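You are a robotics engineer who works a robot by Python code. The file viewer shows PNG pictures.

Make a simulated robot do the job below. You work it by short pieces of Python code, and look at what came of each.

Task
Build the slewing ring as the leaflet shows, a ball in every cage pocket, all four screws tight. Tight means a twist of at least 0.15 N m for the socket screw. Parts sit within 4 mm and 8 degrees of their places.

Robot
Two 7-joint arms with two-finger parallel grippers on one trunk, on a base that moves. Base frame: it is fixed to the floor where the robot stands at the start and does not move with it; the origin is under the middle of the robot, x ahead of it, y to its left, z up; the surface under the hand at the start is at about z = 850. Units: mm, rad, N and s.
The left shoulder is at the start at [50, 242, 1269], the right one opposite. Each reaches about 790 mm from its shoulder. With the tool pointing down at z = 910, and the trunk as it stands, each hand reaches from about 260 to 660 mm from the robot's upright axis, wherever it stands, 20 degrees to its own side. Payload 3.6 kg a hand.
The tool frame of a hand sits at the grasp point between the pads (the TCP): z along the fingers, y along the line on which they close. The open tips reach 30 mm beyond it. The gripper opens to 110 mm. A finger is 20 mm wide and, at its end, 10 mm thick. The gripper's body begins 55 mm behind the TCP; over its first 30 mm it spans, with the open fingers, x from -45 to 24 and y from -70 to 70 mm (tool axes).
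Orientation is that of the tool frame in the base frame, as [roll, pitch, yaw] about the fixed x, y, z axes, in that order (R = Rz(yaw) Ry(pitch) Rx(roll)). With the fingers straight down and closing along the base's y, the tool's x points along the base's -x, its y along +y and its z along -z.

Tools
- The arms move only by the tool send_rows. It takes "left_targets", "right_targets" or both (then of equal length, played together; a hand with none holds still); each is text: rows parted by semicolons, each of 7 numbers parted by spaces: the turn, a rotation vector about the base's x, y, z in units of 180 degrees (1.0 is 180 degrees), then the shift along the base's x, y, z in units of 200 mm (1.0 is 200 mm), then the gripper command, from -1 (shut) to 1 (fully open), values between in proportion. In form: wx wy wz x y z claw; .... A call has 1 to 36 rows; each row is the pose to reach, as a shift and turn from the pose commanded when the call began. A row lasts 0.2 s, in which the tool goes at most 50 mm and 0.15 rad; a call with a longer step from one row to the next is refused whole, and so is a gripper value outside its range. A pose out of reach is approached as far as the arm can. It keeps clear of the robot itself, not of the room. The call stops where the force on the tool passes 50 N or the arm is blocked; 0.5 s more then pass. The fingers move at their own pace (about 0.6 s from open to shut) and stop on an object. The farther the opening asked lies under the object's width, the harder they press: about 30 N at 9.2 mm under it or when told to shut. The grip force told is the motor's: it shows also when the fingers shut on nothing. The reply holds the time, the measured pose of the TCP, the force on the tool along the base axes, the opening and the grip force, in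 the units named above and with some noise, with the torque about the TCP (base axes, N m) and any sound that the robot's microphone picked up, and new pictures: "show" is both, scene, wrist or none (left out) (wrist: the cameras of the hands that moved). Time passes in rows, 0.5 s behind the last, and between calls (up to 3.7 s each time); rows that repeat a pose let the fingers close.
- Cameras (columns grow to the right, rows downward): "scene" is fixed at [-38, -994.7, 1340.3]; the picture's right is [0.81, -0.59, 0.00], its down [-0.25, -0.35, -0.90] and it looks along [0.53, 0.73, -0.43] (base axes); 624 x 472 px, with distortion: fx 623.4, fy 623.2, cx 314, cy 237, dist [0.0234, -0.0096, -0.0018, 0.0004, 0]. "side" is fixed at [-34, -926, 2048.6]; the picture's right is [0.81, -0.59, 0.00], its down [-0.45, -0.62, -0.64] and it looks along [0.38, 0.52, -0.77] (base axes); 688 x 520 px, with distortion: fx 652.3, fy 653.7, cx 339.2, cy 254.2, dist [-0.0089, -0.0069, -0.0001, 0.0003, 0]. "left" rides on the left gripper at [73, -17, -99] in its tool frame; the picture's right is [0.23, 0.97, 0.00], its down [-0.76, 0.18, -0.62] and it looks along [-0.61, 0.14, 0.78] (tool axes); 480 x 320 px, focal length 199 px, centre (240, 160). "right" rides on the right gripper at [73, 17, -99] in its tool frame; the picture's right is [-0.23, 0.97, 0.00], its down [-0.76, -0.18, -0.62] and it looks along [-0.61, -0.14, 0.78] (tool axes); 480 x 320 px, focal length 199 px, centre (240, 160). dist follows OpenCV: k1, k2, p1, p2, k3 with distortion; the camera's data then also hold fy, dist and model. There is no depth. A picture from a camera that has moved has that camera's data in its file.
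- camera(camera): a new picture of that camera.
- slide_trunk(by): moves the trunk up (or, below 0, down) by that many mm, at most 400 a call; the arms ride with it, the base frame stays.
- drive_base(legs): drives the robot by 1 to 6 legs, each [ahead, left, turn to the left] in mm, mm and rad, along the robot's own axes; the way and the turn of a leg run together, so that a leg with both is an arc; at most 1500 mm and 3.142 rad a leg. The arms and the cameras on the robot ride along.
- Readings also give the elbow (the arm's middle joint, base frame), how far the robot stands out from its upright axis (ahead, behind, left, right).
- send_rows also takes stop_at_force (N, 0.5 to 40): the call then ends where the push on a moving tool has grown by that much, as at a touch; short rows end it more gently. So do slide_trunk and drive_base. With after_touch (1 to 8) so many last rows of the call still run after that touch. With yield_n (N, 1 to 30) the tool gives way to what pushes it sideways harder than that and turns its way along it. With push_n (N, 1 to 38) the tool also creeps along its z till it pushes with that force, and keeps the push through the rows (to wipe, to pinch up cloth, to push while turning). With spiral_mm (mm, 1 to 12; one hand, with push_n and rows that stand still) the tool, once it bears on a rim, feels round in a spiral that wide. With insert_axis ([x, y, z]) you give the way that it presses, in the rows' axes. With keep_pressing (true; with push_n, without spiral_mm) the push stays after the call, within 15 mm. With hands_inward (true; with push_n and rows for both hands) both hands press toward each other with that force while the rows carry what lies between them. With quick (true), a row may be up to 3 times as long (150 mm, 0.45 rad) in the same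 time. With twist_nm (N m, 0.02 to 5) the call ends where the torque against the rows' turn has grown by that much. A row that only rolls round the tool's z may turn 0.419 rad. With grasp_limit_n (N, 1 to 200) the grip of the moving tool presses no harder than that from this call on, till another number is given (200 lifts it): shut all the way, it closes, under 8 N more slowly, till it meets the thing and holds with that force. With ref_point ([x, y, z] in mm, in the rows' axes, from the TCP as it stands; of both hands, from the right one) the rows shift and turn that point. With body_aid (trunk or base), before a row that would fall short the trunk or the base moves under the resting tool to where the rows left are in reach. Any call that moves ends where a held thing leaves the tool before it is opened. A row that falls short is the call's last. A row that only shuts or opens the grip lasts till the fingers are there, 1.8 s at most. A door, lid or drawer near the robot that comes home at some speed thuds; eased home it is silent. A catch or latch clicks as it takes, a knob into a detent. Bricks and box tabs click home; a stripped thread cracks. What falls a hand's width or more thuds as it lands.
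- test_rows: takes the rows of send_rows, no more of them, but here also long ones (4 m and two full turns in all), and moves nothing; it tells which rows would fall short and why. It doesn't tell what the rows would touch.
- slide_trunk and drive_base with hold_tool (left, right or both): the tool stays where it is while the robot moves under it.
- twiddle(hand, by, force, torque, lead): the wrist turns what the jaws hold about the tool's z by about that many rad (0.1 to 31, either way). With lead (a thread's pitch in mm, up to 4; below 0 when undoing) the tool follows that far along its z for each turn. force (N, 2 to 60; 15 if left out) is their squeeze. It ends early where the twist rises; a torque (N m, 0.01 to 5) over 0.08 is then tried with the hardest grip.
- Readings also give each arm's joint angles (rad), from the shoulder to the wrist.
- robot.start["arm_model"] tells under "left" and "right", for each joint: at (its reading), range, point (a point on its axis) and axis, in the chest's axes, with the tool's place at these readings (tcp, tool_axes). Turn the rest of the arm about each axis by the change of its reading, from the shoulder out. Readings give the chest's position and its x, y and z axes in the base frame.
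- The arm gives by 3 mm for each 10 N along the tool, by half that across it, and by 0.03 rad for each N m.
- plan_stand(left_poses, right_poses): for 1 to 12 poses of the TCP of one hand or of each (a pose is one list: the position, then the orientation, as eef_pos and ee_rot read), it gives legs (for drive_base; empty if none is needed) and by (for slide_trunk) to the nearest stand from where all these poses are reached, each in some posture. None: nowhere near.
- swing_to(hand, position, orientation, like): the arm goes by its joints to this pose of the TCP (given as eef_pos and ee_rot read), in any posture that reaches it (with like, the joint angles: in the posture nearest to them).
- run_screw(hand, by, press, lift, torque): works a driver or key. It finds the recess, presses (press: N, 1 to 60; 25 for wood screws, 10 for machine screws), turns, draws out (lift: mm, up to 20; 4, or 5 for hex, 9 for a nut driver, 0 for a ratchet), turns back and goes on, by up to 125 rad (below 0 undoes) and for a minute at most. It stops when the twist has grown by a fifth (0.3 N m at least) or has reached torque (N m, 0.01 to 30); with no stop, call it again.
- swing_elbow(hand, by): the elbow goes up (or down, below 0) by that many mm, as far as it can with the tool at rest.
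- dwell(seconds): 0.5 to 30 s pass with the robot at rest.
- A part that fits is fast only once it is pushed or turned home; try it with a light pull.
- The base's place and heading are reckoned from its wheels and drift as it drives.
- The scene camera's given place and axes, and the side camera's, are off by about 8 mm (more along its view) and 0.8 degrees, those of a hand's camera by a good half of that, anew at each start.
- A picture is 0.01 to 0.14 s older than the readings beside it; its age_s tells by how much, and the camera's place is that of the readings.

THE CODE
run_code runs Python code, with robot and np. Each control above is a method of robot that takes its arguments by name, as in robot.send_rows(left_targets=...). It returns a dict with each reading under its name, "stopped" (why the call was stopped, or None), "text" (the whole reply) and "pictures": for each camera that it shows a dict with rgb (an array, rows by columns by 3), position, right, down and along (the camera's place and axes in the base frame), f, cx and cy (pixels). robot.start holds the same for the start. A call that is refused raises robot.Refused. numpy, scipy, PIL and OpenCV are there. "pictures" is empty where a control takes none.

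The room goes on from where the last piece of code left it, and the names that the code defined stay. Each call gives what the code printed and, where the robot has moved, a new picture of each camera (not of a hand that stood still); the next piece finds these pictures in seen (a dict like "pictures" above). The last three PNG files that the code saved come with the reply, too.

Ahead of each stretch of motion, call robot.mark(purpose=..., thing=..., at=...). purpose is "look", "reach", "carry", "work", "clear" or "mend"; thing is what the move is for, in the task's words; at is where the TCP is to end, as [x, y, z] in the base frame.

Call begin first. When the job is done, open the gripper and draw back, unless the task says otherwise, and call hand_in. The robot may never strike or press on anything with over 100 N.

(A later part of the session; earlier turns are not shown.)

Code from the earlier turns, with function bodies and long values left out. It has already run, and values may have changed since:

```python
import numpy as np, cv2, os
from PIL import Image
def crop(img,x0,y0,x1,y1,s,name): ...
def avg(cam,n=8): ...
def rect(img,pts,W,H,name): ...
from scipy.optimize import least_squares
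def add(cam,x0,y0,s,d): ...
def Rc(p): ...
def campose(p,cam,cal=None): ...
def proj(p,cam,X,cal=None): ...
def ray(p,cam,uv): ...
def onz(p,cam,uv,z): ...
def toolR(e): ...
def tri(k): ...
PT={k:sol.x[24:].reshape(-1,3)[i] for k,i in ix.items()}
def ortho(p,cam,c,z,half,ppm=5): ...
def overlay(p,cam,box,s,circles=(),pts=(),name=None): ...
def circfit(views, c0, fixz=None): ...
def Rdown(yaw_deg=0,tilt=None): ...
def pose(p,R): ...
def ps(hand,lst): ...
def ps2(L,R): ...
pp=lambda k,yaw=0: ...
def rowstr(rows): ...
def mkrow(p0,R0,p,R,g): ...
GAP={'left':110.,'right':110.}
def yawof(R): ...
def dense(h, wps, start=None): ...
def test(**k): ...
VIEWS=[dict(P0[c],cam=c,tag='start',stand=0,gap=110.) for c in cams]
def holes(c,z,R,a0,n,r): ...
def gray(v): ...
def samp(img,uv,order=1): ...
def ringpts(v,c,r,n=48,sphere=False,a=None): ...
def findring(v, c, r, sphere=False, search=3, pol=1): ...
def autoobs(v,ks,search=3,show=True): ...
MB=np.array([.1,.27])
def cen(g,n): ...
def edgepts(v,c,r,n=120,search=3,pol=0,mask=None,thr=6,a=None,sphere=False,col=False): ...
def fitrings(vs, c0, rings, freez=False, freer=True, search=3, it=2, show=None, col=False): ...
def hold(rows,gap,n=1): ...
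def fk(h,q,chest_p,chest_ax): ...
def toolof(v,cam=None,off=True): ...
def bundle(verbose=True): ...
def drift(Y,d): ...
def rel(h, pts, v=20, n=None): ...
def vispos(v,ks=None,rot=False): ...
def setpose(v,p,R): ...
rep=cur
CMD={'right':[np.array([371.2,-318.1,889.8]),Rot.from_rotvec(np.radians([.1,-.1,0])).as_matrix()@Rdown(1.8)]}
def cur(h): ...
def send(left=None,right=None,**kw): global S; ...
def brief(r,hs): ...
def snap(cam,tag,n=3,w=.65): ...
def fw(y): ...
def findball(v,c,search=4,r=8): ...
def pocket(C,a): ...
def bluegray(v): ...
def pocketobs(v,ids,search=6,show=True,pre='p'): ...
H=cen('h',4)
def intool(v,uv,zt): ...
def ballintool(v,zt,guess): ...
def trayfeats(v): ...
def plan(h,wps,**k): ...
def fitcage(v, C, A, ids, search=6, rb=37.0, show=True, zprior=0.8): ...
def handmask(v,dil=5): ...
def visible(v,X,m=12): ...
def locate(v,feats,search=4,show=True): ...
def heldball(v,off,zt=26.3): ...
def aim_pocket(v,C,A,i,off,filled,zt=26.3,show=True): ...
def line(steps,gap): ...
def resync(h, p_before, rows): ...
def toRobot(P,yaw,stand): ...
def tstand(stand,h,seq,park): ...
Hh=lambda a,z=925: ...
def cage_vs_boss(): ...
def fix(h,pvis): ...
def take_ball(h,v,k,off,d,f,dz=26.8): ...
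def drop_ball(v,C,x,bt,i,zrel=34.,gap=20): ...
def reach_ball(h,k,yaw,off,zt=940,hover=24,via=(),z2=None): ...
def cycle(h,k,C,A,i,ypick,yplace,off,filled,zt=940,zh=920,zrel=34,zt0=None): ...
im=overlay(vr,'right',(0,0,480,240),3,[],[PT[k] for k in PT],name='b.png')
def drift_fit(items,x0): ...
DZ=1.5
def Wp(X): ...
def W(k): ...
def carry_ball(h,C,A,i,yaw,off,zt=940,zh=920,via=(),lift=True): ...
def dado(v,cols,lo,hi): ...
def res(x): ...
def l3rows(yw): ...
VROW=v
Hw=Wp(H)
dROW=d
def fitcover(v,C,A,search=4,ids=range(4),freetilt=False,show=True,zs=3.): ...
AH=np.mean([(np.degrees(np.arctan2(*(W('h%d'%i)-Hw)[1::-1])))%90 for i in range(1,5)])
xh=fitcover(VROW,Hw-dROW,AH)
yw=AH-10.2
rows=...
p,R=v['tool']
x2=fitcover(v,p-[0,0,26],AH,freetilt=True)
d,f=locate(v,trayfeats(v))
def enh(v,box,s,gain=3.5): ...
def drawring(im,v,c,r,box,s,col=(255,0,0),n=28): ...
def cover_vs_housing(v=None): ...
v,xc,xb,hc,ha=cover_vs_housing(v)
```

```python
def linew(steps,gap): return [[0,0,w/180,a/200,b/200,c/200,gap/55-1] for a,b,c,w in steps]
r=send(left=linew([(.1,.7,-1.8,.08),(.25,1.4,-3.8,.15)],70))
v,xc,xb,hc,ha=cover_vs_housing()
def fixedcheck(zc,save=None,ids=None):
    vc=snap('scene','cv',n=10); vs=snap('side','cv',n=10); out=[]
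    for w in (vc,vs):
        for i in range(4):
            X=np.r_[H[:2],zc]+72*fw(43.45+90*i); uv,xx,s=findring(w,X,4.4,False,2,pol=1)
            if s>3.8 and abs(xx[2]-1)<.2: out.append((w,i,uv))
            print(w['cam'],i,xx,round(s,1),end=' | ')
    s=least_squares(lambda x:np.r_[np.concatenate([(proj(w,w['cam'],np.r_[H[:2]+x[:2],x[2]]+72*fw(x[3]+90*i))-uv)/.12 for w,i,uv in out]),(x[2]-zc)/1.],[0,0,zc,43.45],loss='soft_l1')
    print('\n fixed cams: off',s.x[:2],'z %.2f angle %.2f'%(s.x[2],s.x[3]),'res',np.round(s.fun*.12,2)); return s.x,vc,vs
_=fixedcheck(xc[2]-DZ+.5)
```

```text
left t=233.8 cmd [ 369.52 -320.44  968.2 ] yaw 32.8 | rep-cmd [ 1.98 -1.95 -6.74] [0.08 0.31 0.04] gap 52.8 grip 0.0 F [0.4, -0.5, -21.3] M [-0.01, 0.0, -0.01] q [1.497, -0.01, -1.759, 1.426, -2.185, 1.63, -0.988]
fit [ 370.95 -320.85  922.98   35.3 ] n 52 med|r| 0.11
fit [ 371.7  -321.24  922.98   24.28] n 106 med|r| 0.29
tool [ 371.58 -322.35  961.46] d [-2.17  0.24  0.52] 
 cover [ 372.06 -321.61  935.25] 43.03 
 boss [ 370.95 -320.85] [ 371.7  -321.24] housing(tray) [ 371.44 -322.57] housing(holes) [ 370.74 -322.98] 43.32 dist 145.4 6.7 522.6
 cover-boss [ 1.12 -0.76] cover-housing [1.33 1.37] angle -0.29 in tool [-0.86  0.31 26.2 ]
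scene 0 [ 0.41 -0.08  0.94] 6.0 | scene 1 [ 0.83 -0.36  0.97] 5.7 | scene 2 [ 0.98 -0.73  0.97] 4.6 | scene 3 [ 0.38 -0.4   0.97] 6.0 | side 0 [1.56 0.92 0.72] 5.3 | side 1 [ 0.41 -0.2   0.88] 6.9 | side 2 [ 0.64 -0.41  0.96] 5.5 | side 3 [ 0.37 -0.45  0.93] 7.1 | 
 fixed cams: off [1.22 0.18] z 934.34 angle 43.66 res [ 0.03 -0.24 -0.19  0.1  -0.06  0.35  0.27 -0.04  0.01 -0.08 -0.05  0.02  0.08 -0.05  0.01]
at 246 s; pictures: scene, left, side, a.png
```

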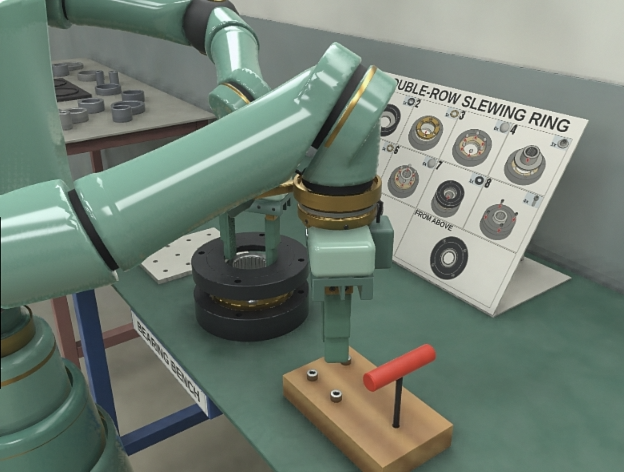

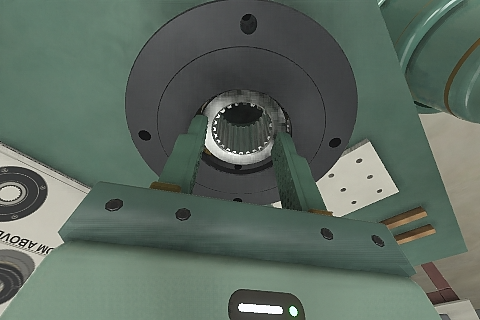

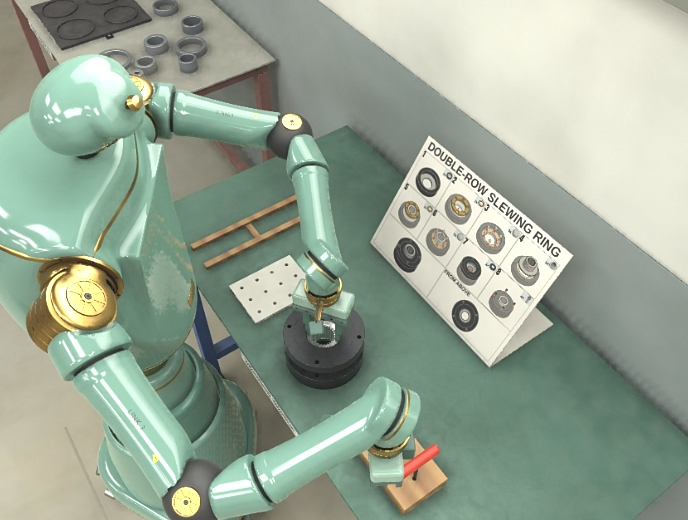

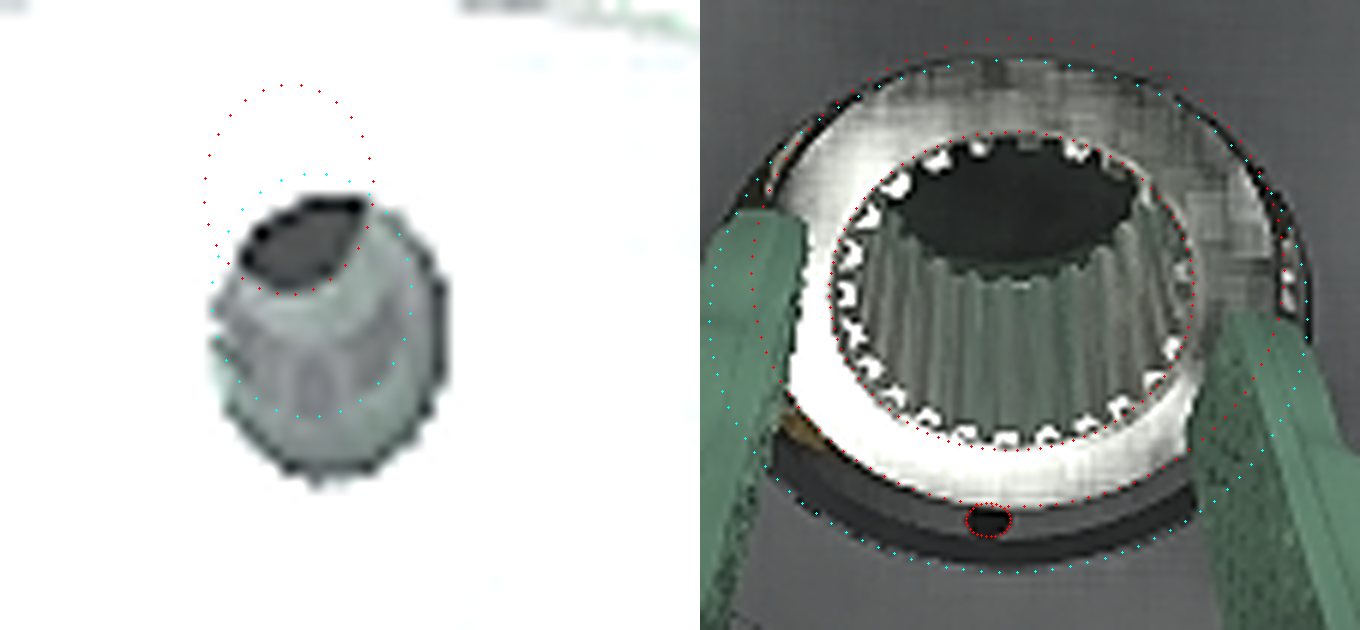

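```python
r=send(left=linew([(-.55,-.15,z,0) for z in (-1.5,-3,-4.3,-5.3,-6.3,-7)],70),stop_at_force=4)
v,xc,xb,hc,ha=cover_vs_housing()
_=fixedcheck(xc[2]-DZ+.5)
```

```text
left t=249.6 cmd [ 368.97 -320.59  961.2 ] yaw 32.8 | rep-cmd [ 1.35 -0.97 -5.62] [-0.04  0.16  0.08] gap 52.8 grip 0.1 F [0.4, -0.6, -17.5] M [-0.04, -0.12, 0.03] q [1.489, -0.012, -1.766, 1.422, -2.192, 1.62, -0.981]
fit [ 370.78 -321.33  923.07   35.3 ] n 65 med|r| 0.4
fit [ 370.15 -320.85  923.07   24.24] n 105 med|r| 0.34
tool [ 370.33 -321.57  955.57] d [-1.11  0.27  0.43] 
 cover [ 370.84 -320.88  929.26] 43.07 
 boss [ 370.78 -321.33] [ 370.15 -320.85] housing(tray) [ 370.39 -322.61] housing(holes) [ 370.52 -322.46] 42.83 dist 147.0 5.2 509.1
 cover-boss [0.06 0.46] cover-housing [0.32 1.59] angle 0.23 in tool [-0.84  0.29 26.31]
scene 0 [ 0.01 -0.52  1.  ] 6.2 | scene 1 [ 0.49 -0.51  0.99] 5.7 | scene 2 [ 0.66 -1.26  1.  ] 4.5 | scene 3 [ 0.24 -0.91  0.96] 6.2 | side 0 [1.2  0.7  0.76] 6.0 | side 1 [ 0.12 -0.12  0.9 ] 6.6 | side 2 [ 0.5  -0.64  0.94] 5.1 | side 3 [ 0.24 -0.69  0.94] 7.5 | 
 fixed cams: off [0.9  0.51] z 928.87 angle 43.81 res [-0.   -0.13 -0.23 -0.03  0.04  0.51  0.1   0.05  0.04 -0.25 -0.05  0.09  0.   -0.06  0.07]
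at 262 s; pictures: scene, left, side, a.png
```

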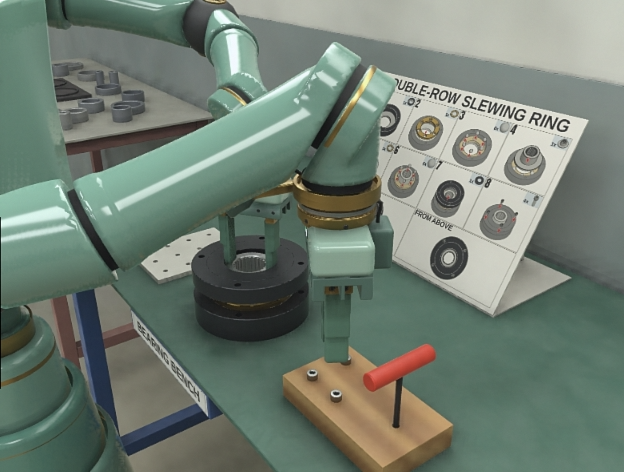

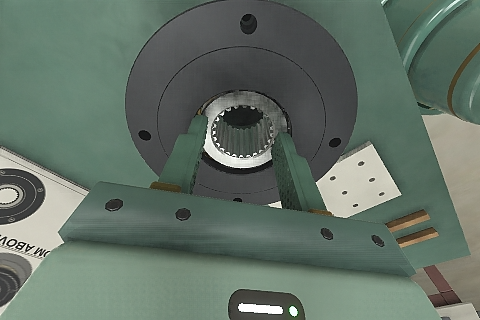

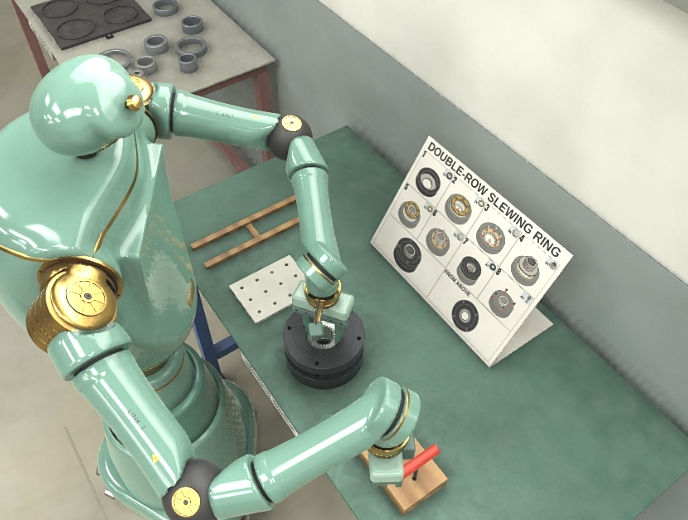

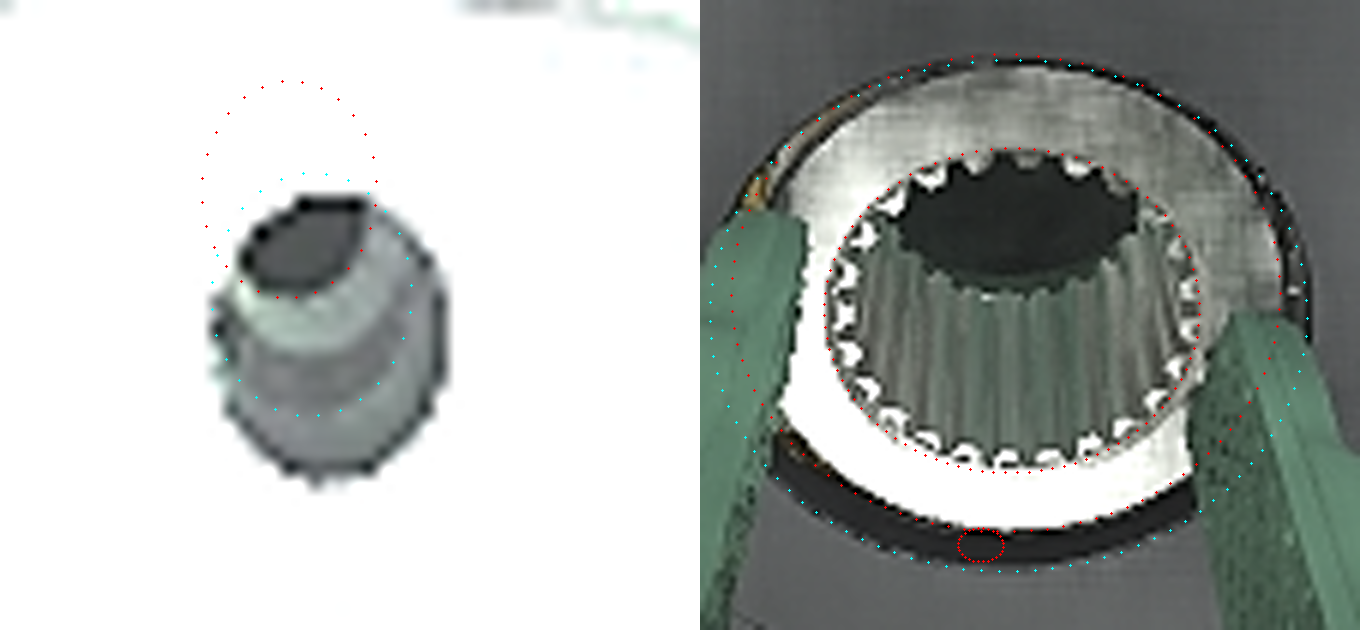

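```python
r=send(left=linew([(-.35,-.55,0,-.08),(-.65,-1.05,0,-.16)],70))
v,xc,xb,hc,ha=cover_vs_housing()
_=fixedcheck(xc[2]-DZ+.5)
```

```text
left t=264.8 cmd [ 368.32 -321.64  961.2 ] yaw 32.6 | rep-cmd [ 0.88 -2.57 -5.5 ] [-0.03 -0.07  0.26] gap 52.8 grip 0.1 F [2.6, 0.3, -12.8] M [-0.04, -0.15, -0.02] q [1.489, -0.019, -1.768, 1.415, -2.192, 1.62, -0.981]
fit [ 369.82 -323.75  922.93   35.3 ] n 72 med|r| 0.44
fit [ 369.19 -323.28  922.93   24.27] n 102 med|r| 0.28
tool [ 369.16 -324.11  955.68] d [-1.21  1.18  0.57] 
 cover [ 369.72 -323.44  929.27] 43.06 
 boss [ 369.82 -323.75] [ 369.19 -323.28] housing(tray) [ 370.48 -323.51] housing(holes) [ 369.39 -323.75] 43.25 dist 146.1 5.1 606.3
 cover-boss [-0.11  0.31] cover-housing [0.33 0.31] angle -0.18 in tool [-0.82  0.28 26.41]
scene 0 [-0.37 -0.15  0.93] 6.0 | scene 1 [-0.08  0.2   0.94] 5.7 | scene 2 [ 0.56 -0.44  0.97] 4.7 | scene 3 [ 0.14 -0.59  0.93] 6.1 | side 0 [0.86 1.73 0.67] 5.5 | side 1 [-0.03  0.35  0.93] 6.7 | side 2 [0.43 0.1  0.94] 5.1 | side 3 [ 0.26 -0.02  0.98] 7.4 | 
 fixed cams: off [-0.23 -0.62] z 928.95 angle 43.99 res [ 0.01 -0.1  -0.03 -0.19  0.02  0.27  0.07  0.14  0.01  0.   -0.01  0.05 -0.11 -0.18  0.08]
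at 277 s; pictures: scene, side, a.png
```

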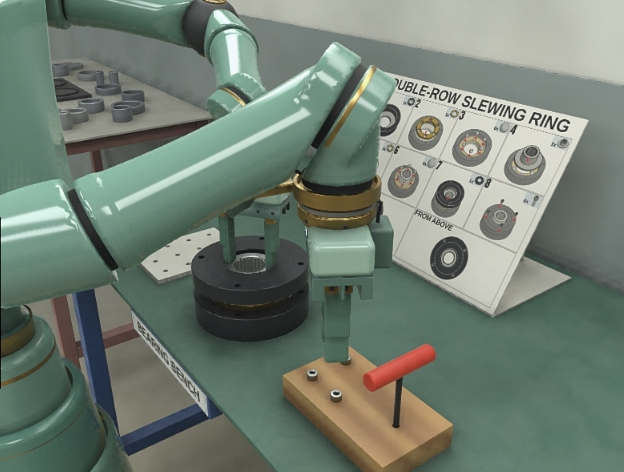

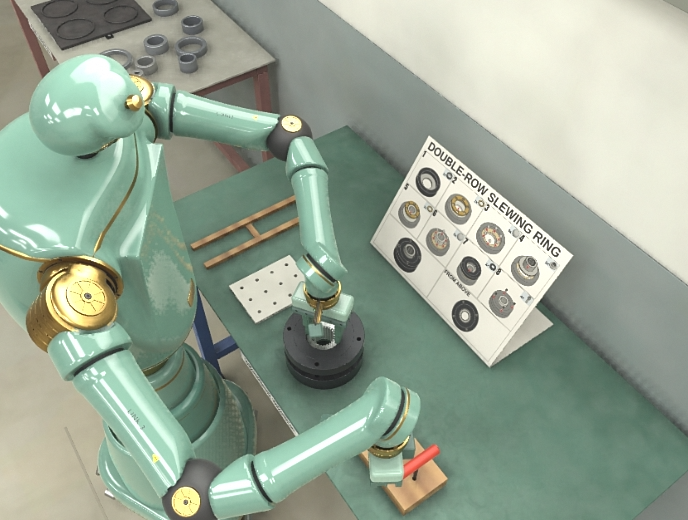

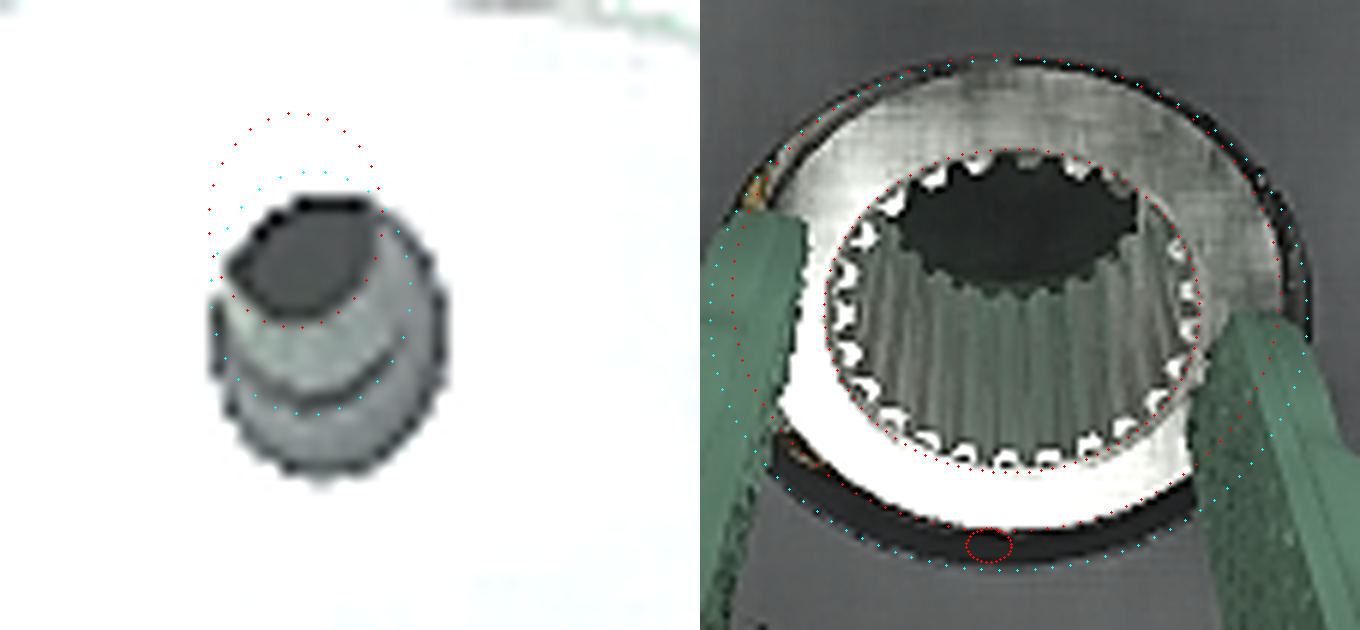

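```python
r=send(left=linew([(0,0,0,0)],42))
v=snap('left','CVdown',w=0,n=6); p,R=v['tool']
d,f=locate(v,trayfeats(v),show=True)
xc=fitcover(v,np.r_[Hw[:2],Hw[2]+22]-d,AH,freetilt=True); print('cover-housing',xc[:3]+d-Hw,xc[3]-AH)
xc=fitcover(v,np.r_[Hw[:2],Hw[2]+22]-d,AH,freetilt=False); print('cover-housing',xc[:3]+d-Hw,xc[3]-AH)
x,vc,vs=fixedcheck(H[2]+22)
box=(225,0,275,45); Image.fromarray(enh(v,box,14)).save('a.png'); crop(np.clip(vc['f32']*1.8,0,255).astype(np.uint8),180,220,330,350,7,'b.png')
```

```text
left t=280.2 cmd [ 368.32 -321.64  961.2 ] yaw 32.6 | rep-cmd [-0.92 -1.13 -0.69] [-0.04  0.01  0.22] gap 42.7 grip 0.1 F [-0.1, -0.4, -0.3] M [0.01, 0.02, -0.01] q [1.496, -0.017, -1.765, 1.424, -2.189, 1.627, -0.979]
th1 [-1.  -0.3  1. ] 11.2 | th4 [-1.  0.  1.] 10.7 | eTa [-0.8  0.1  1. ] 11.5 | eTb [-0.7 -0.   0.9] 10.6 | eTd [-0.5  0.1  1. ] 12.0 | eTg [-0.7 -0.1  1. ] 11.1 | 
  shift [-0.84  0.3   0.41] res [0.31 0.12 0.12 0.05 0.28 0.15]
0 [ 0.79 -0.45  0.99] 7.5 | 1 [ 1.03 -1.2   1.03] 7.4 | 2 [-0.1  -1.84  1.04] 7.1 | 3 [ 0.18 -0.53  1.02] 7.7 | 
  cover [ 369.16 -323.07  906.83] angle 43.20 tilt [0.1 0.1] res [-0.04 -0.    0.    0.   -0.   -0.02  0.03  0.03]
cover-housing [-0.95 -0.44 22.27] 0.36420349605022295
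0 [ 0.79 -0.45  0.99] 7.5 | 1 [ 1.03 -1.2   1.03] 7.4 | 2 [-0.1  -1.84  1.04] 7.1 | 3 [ 0.18 -0.53  1.02] 7.7 | 
  cover [ 369.14 -323.06  906.82] angle 43.18 tilt [0. 0.] res [-0.05  0.   -0.05 -0.07  0.07 -0.02 -0.01  0.1 ]
cover-housing [-0.96 -0.42 22.26] 0.3439283213733617
scene 0 [-1.69  0.28  0.85] 2.7 | scene 1 [0.02 0.14 0.86] 5.9 | scene 2 [ 0.67 -0.14  0.99] 4.6 | scene 3 [ 0.14 -0.17  0.97] 6.2 | side 0 [1.47 1.21 1.11] 1.4 | side 1 [0.13 0.36 0.98] 6.7 | side 2 [0.36 0.22 0.96] 5.2 | side 3 [ 0.47 -0.1   0.98] 7.3 | 
 fixed cams: off [-0.06 -0.67] z 905.87 angle 43.88 res [ 0.03 -0.02 -0.06  0.14  0.17 -0.07 -0.05 -0.01  0.07 -0.02 -0.25  0.01  0.05]
at 280 s; pictures: scene, left, side, a.png, b.png
```

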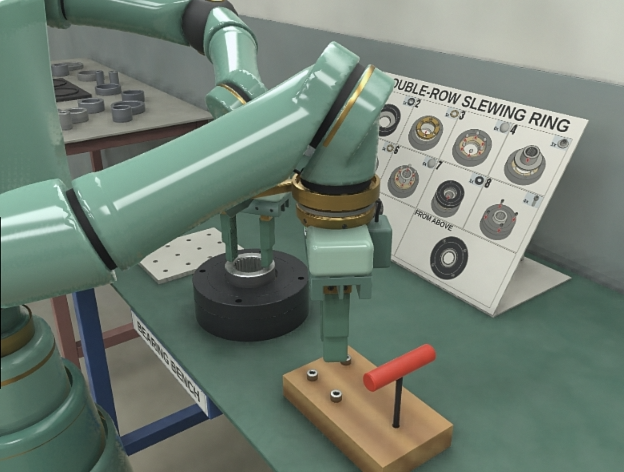

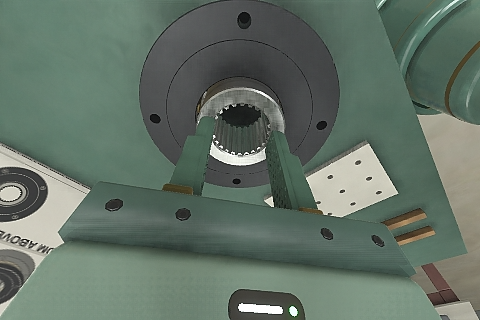

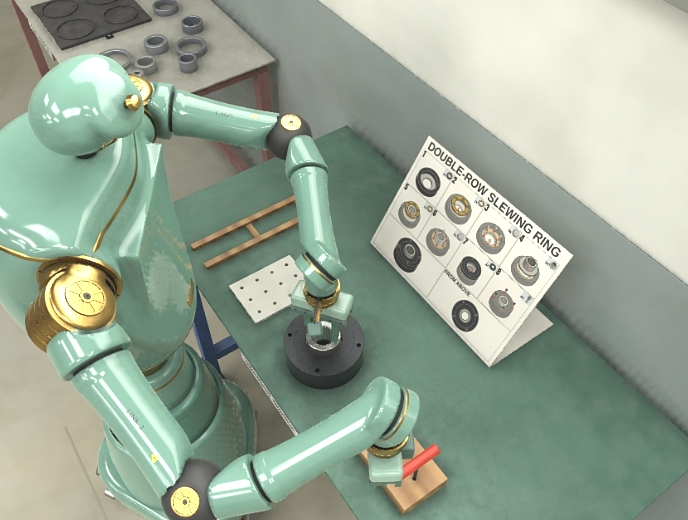

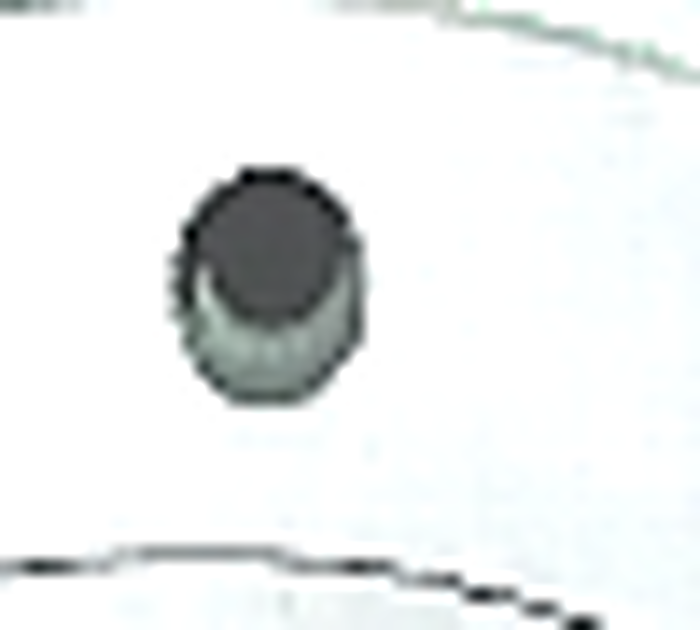

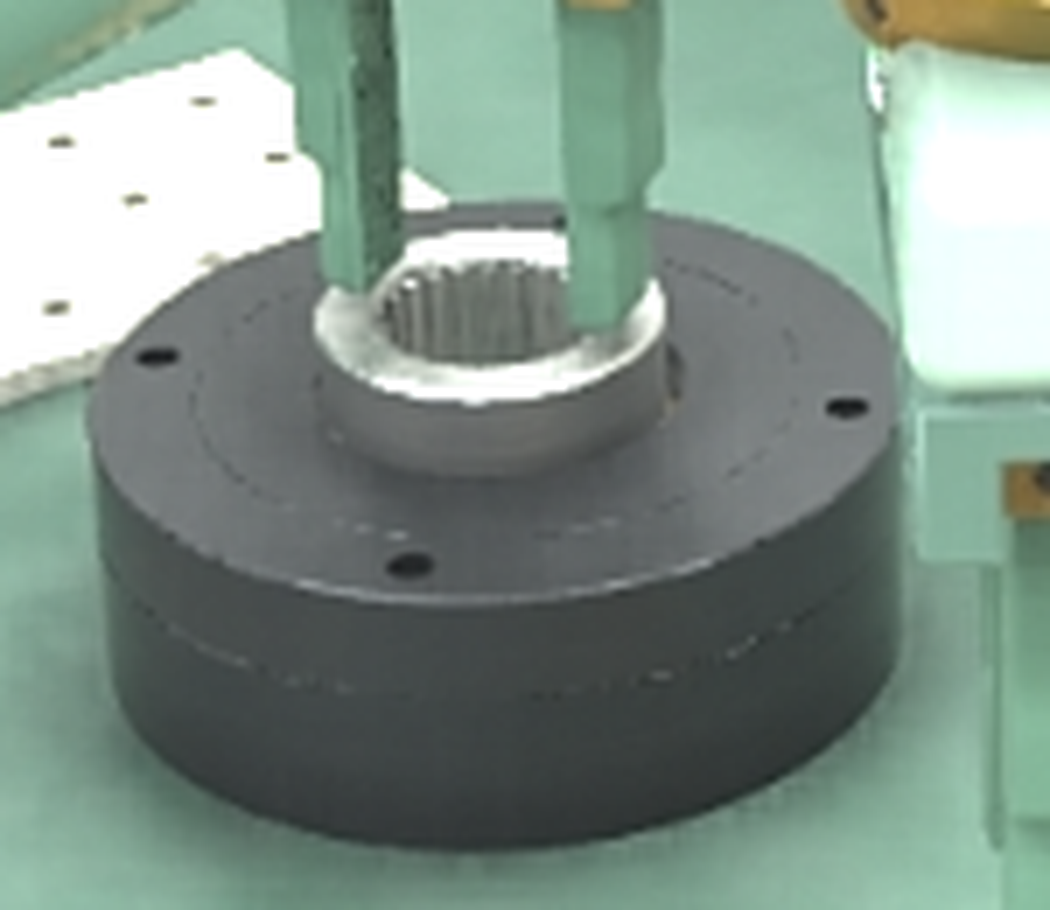

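```python
def redmask(v):
    f=v['f32']; return (f[...,0]-f[...,1])>35
def capsule_fit(vs,x0):
    # handle as a cylinder: centre, yaw, half length, radius, against the red silhouettes
    def sil(v,x,ss=4):
        a=np.linspace(0,2*np.pi,40); ax=fw(x[3]); e1=np.cross(ax,[0,0,1.]); P=np.concatenate([x[:3]+s*x[4]*ax+x[5]*(np.cos(a)[:,None]*e1+np.sin(a)[:,None]*[0,0,1.]) for s in(-1,1)])
        return cv2.convexHull(np.float32(proj(v,v['cam'],P)))
    C=[]
    for v in vs:
        f=v['f32']; red=cv2.resize((f[...,0]-f[...,1])/(f[...,0]+10),None,fx=4,fy=4,interpolation=cv2.INTER_CUBIC)
        m=(red>.33).astype(np.uint8); c=proj(v,v['cam'],x0[:3])*4
        n,lab=cv2.connectedComponents(m); m=(lab==lab[int(c[1]),int(c[0])]).astype(np.uint8)
        C.append((cv2.findContours(m,0,1)[0][0][::5,0]+.5)/4)
    def res(x): return np.concatenate([[cv2.pointPolygonTest(h,(float(a),float(b)),True) for a,b in c] for c,h in zip(C,[sil(v,x) for v in vs])])
    s=least_squares(res,x0,loss='soft_l1',f_scale=.3,diff_step=1e-4,x_scale=1.); print(s.x,np.std(s.fun)); return s.x
A_=[onz(VIEWS[0],'scene',(260+547/5,280+510/5),z) for z in (940,960,980)]; B_=[onz(VIEWS[1],'side',(320+565/7,350+873/7),z) for z in (940,960,980)]; print(A_,B_)
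KH=capsule_fit([VIEWS[0],VIEWS[1],VIEWS[3]],np.array([342,-643,955,-2.,45,9]))
print(PT['kh'],[PT['s%d'%i] for i in range(1,5)],PT['k1'])
crop(VIEWS[1]['rgb'],200,70,300,200,7,'a.png')
```

```text
[array([ 314.08, -628.49,  940.  ]), array([ 296.69, -646.39,  960.  ]), array([ 279.31, -664.29,  980.  ])] [array([ 308.07, -638.24,  940.  ]), array([ 301.91, -643.49,  960.  ]), array([ 295.76, -648.74,  980.  ])]
[ 342.3  -642.29  953.64   -1.46   41.08    9.23] 0.29950116551478856
[ 342.06 -642.73  876.79] [array([ 320.78, -526.84,  884.84]), array([ 370.53, -527.85,  884.81]), array([ 319.66, -571.45,  884.81]), array([ 369.55, -573.11,  884.81])] [ 296.62 -501.26  876.83]
at 280 s; pictures: a.png
```

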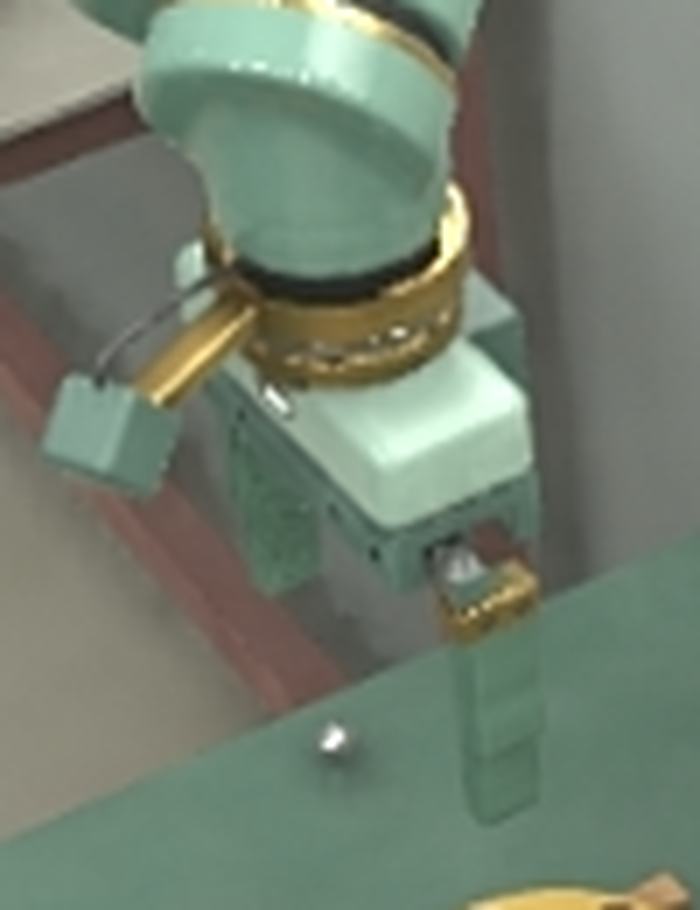

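```python
CMD['left'][0]=rep('left')[0]
def reach_screw_rows(k,yaw,first=(),n=None):
    s=W(k); tgt=s+[0,0,26.3]
    robot.mark(purpose="reach",thing="socket screw",at=[float(a) for a in tgt])
    return plan('right',[*first,((s[0],s[1],985),yaw,28,30),(tgt+[0,0,20],yaw,28)],v=40,n=n)
p,R=cur('left')
L=plan('left',[((p[0],p[1],1000),None,GAP['left'],25),((490,40,1050),25,GAP['left'])],v=42)
Rr=reach_screw_rows('s2',-35,[((335,-565,1030),-35,28,40)],n=len(L))
print(len(L),len(Rr),test(left=L,right=Rr)); send(left=L,right=Rr)
v=snap('right','overS2',w=.3,n=4)
overlay(v,'right',(90,0,390,220),4.5,[tuple(W('s%d'%i))+(6.5,) for i in range(1,5)],[W(k) for k in ('k1','k2','k3','k4','kh')],name='a.png')
```

```text
12 12 every row is in reach
left t=283.1 cmd [ 490.   40. 1050.] yaw 25.0 | rep-cmd [0.95 0.45 0.84] [0.06 0.06 0.41] gap 42.7 grip 0.1 F [0.9, 0.2, 0.0] M [0.05, -0.01, 0.01] q [1.84, 1.339, -1.887, 2.426, -2.182, 1.745, -1.546]
right t=283.1 cmd [ 366.08 -532.19  932.61] yaw -35.0 | rep-cmd [-0.09  1.11 -3.13] [-0.07 -0.12  0.13] gap 28.5 grip 0.0 F [0.5, 0.4, 0.0] M [0.02, 0.0, 0.02] q [0.881, 0.459, -0.71, 1.354, 1.576, -2.208, 1.292]
at 283 s; pictures: scene, right, left, side, a.png
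```

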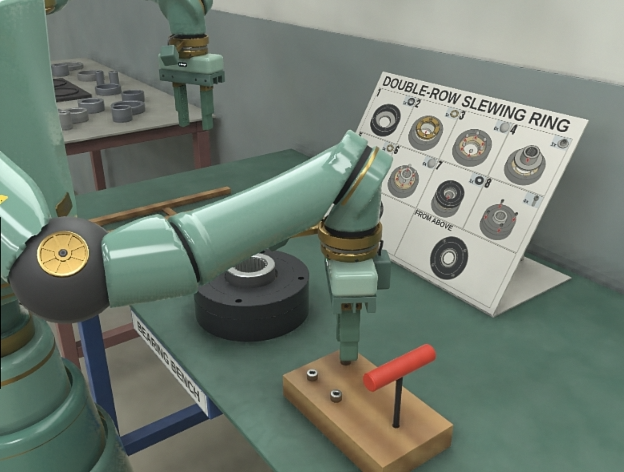

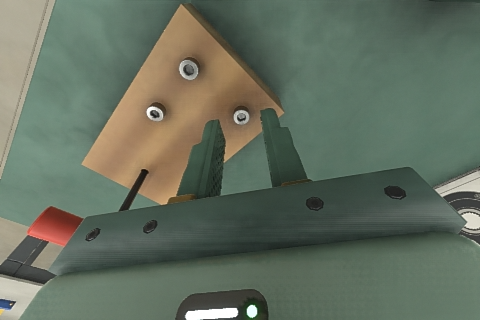

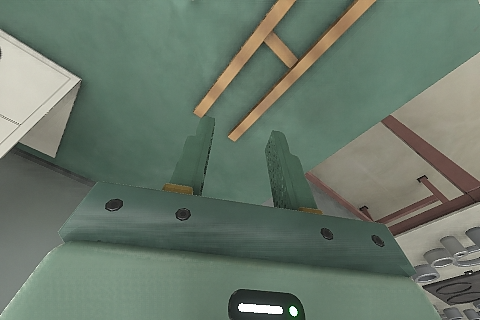

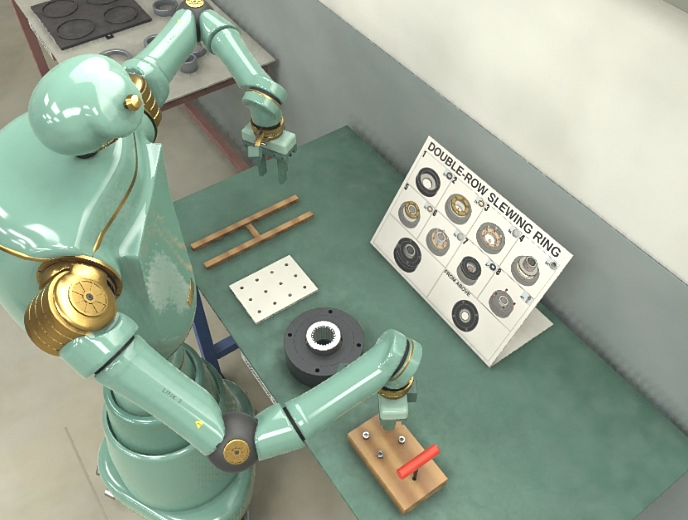

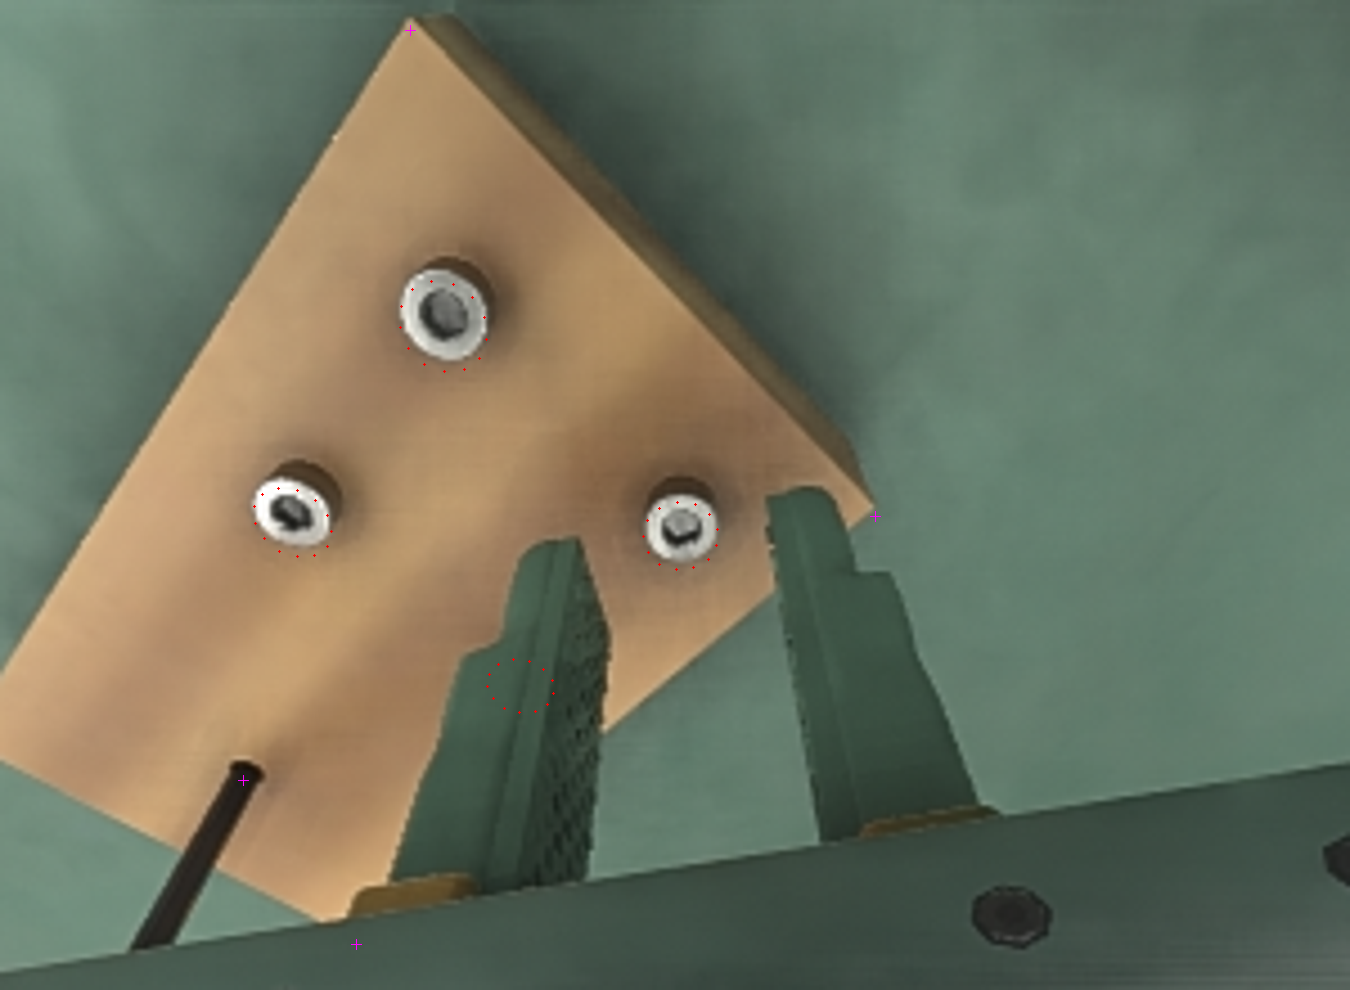

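```python
SG=set()
def locate_screws(v,k,extra=()):
    X=[];U=[];f={}
    for j in ('s1','s2','s3','s4'):
        if j in SG or not visible(v,W(j)): continue
        w=dict(v); ff=v['f32']; w['_g']=np.ascontiguousarray(ff[...,2]*1.5-ff[...,0]*.5)
        uv,xx,s=findring(w,W(j),6.4,False,6,pol=-1); print(j,xx,round(s,1),end=' | ')
        if s>6: X.append(W(j));U.append(uv);f[j]=uv
    for j in SG:
        x=W(j)-[0,0,8]
        if visible(v,x):
            uv,xx,s=findring(v,x,4.5,False,6,pol=1); print('hole',j,xx,round(s,1),end=' | ')
            if s>6: X.append(x);U.append(uv)
    for x,u in extra: X.append(x);U.append(u)
    X=np.array(X);U=np.array(U)
    s=least_squares(lambda t:np.r_[((proj(v,'right',X-t)-U)/.3).ravel(),t/[3,3,1.]],np.zeros(3),loss='soft_l1')
    d=s.x; sc=onz(v,'right',f[k],W(k)[2]-d[2])+d; print('\n shift',d,'res',np.round(s.fun[:-3]*.3,1),'screw',sc-W(k)); return d,sc
d,sc=locate_screws(v,'s2',[(W('k1'),np.array([90+411/4.5,16/4.5])+MB),(W('k2'),np.array([90+877/4.5,507/4.5])+MB)])
def take_screw(v,k,d,sc,kg=.75,dz=26.3):
    CMD['right'][0]+=kg*(v['tool'][0]+d-CMD['right'][0]); p,R=cur('right'); t=sc+[0,0,dz]; print('shift',t-p)
    assert np.linalg.norm((t-p)[:2])<6
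    r=send(right=hold(plan('right',[(np.r_[t[:2],p[2]-7],None,28,5),(t,None,22)],v=12),0)); SG.add(k)
    return 10.5<r['right_finger_gap']<14
ok=take_screw(v,'s2',d,sc)
vg=snap('right','gripS',w=0); crop(vg['rgb'],190,90,300,170,9,'a.png')
```

```text
s1 [ 0.14 -2.69  1.  ] 9.7 | s2 [ 0.01 -1.95  0.97] 9.5 | s3 [-0.12 -2.21  0.98] 10.4 | 
 shift [ 0.84 -1.19  0.6 ] res [-0.   0.2  0.2 -0.1  0.1  0.1 -0.2 -0.  -0.  -0.2] screw [-0.08 -0.17  0.  ]
shift [ -0.66   0.14 -18.8 ]
right t=285.0 cmd [ 366.   -532.35  912.61] yaw -35.0 | rep-cmd [-0.71 -0.22 -1.53] [-0.12 -0.07  0.12] gap 11.7 grip 30.2 F [0.0, -0.9, 0.9] M [-0.02, -0.04, -0.03] q [0.859, 0.447, -0.71, 1.318, 1.513, -2.142, 1.23]
at 285 s; pictures: scene, right, side, a.png
```

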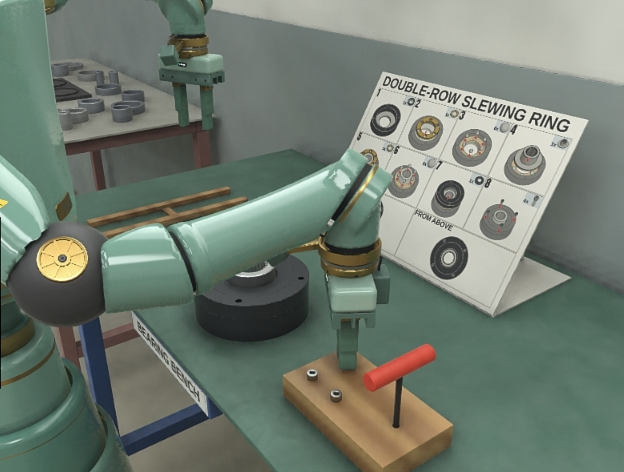

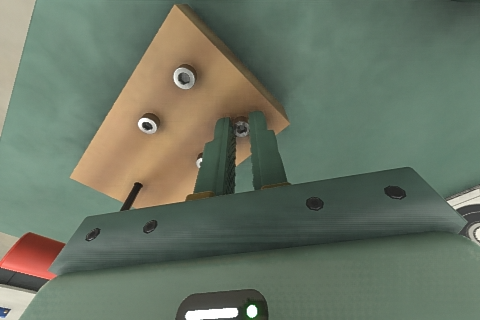

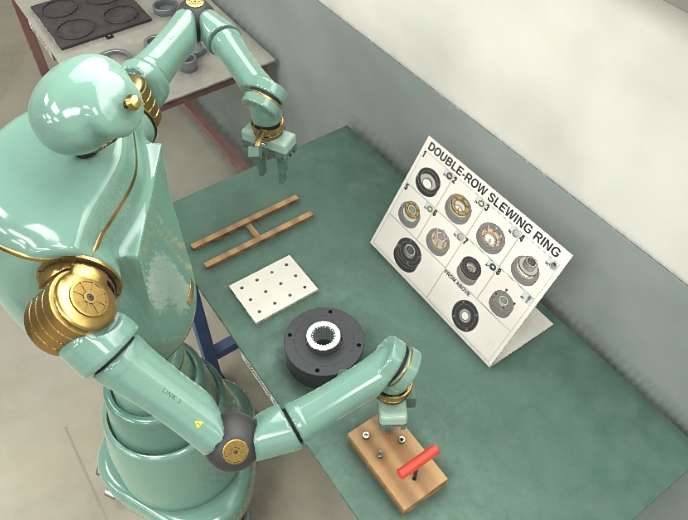

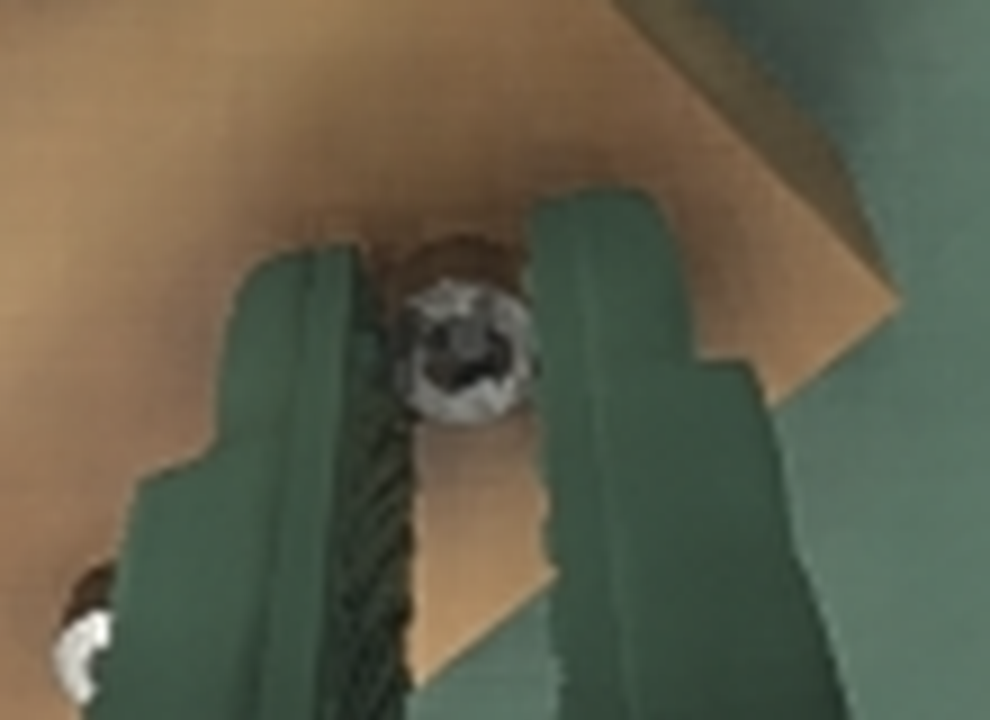

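```python
CVC=Hw+[-.5,-.5,22.2]; ACV=AH+.35
def chole(i): return CVC+72*fw(ACV+90*i)
def carry_screw(i,yaw,zh=978,zt=995):
    t=chole(i); robot.mark(purpose="carry",thing="socket screw",at=[float(t[0]),float(t[1]),945.])
    p,R=cur('right')
    up=plan('right',[(p+[0,0,38],None,0)],v=16,ramp=1)
    rows=plan('right',[(p+[0,0,44],None,0,6),((p[0],p[1],zt),None,0,20),((t[0],t[1],zt),yaw,0,14),((t[0],t[1],zh),yaw,0)],v=32,ramp=3)
    tt=test(right=rows); assert tt=='every row is in reach',tt
    send(right=rows); return snap('right','screwOver%d'%i,w=0,n=6)
v=carry_screw(3,-35)
d0=np.zeros(3); xc=fitcover(v,CVC,ACV,search=5,zs=1.)
box=(200,70,290,160); im=enh(v,box,10,1.8); drawring(im,v,xc[:3]+72*fw(xc[3]+270),4.4,box,10); Image.fromarray(im).save('a.png')
vc=snap('scene','screwOver',n=6); vs=snap('side','screwOver',n=6); crop(vc['rgb'],250,190,350,300,8,'b.png')
```

```text
right t=287.7 cmd [ 418.05 -375.33  978.  ] yaw -35.0 | rep-cmd [-0.92  0.61 -2.88] [-0.06 -0.07  0.16] gap 11.7 grip 30.0 F [0.4, 0.2, -1.3] M [0.0, 0.02, 0.01] q [1.004, 0.26, -0.958, 1.525, 1.799, -2.402, 1.868]
3 [-0.78 -1.3   1.06] 3.4 | Traceback (most recent call last):
  File "code81", line 12, in <module>
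    d0=np.zeros(3); xc=fitcover(v,CVC,ACV,search=5,zs=1.)
                       ~~~~~~~~^^^^^^^^^^^^^^^^^^^^^^^^^^
  File "code70", line 12, in fitcover
    s=least_squares(lambda x:np.r_[((proj(v,v['cam'],P(x))-np.array(U))/.15).ravel(),(x[:2]-C[:2])/5,(x[2]-C[2])/zs,x[4:]/(.05 if freetilt else 1e-4)],np.r_[C,A,0,0])
  File "code70", line 12, in <lambda>
    s=least_squares(lambda x:np.r_[((proj(v,v['cam'],P(x))-np.array(U))/.15).ravel(),(x[:2]-C[:2])/5,(x[2]-C[2])/zs,x[4:]/(.05 if freetilt else 1e-4)],np.r_[C,A,0,0])
                                     ~~~~^^^^^^^^^^^^^^^^^
  File "code5", line 13, in proj
    Y=(np.atleast_2d(X)-t)@R
       ~~~~~~~~~~~~~~~~^~
ValueError: operands could not be broadcast together with shapes (1,0) (3,)
at 288 s; pictures: scene, right, side
```

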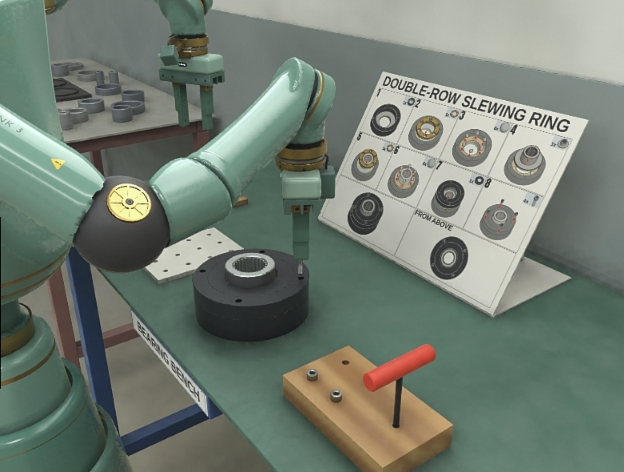

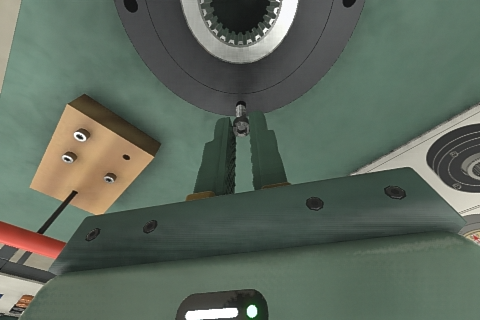

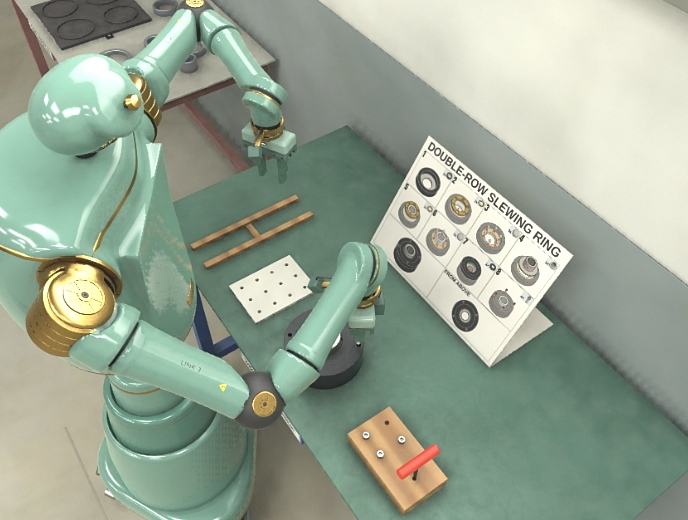

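```python
v=VIEWS[-1]; p,R=v['tool']
xr=fitrings([v],CVC,[(0,82.5,1),(0,61.3,0)],freez=False,freer=True,search=3)
box=(215,85,265,145); im=enh(v,box,16,1.8); drawring(im,v,np.r_[xr[:2],CVC[2]]+72*fw(ACV+270),4.4,box,16)
drawring(im,v,p+R@[0,0,25.5],6.5,box,16,(0,255,255)); drawring(im,v,p+R@[0,0,63.5],4,box,16,(0,255,255)); Image.fromarray(im).save('a.png')
vc=snap('scene','screwOver',n=8); Image.fromarray(enh(vc,(280,235,325,290),18,1.6)).save('b.png')
```

```text
fit [ 367.62 -322.88  907.17   81.89   61.37] n 111 med|r| 0.16
at 288 s; pictures: a.png, b.png
```

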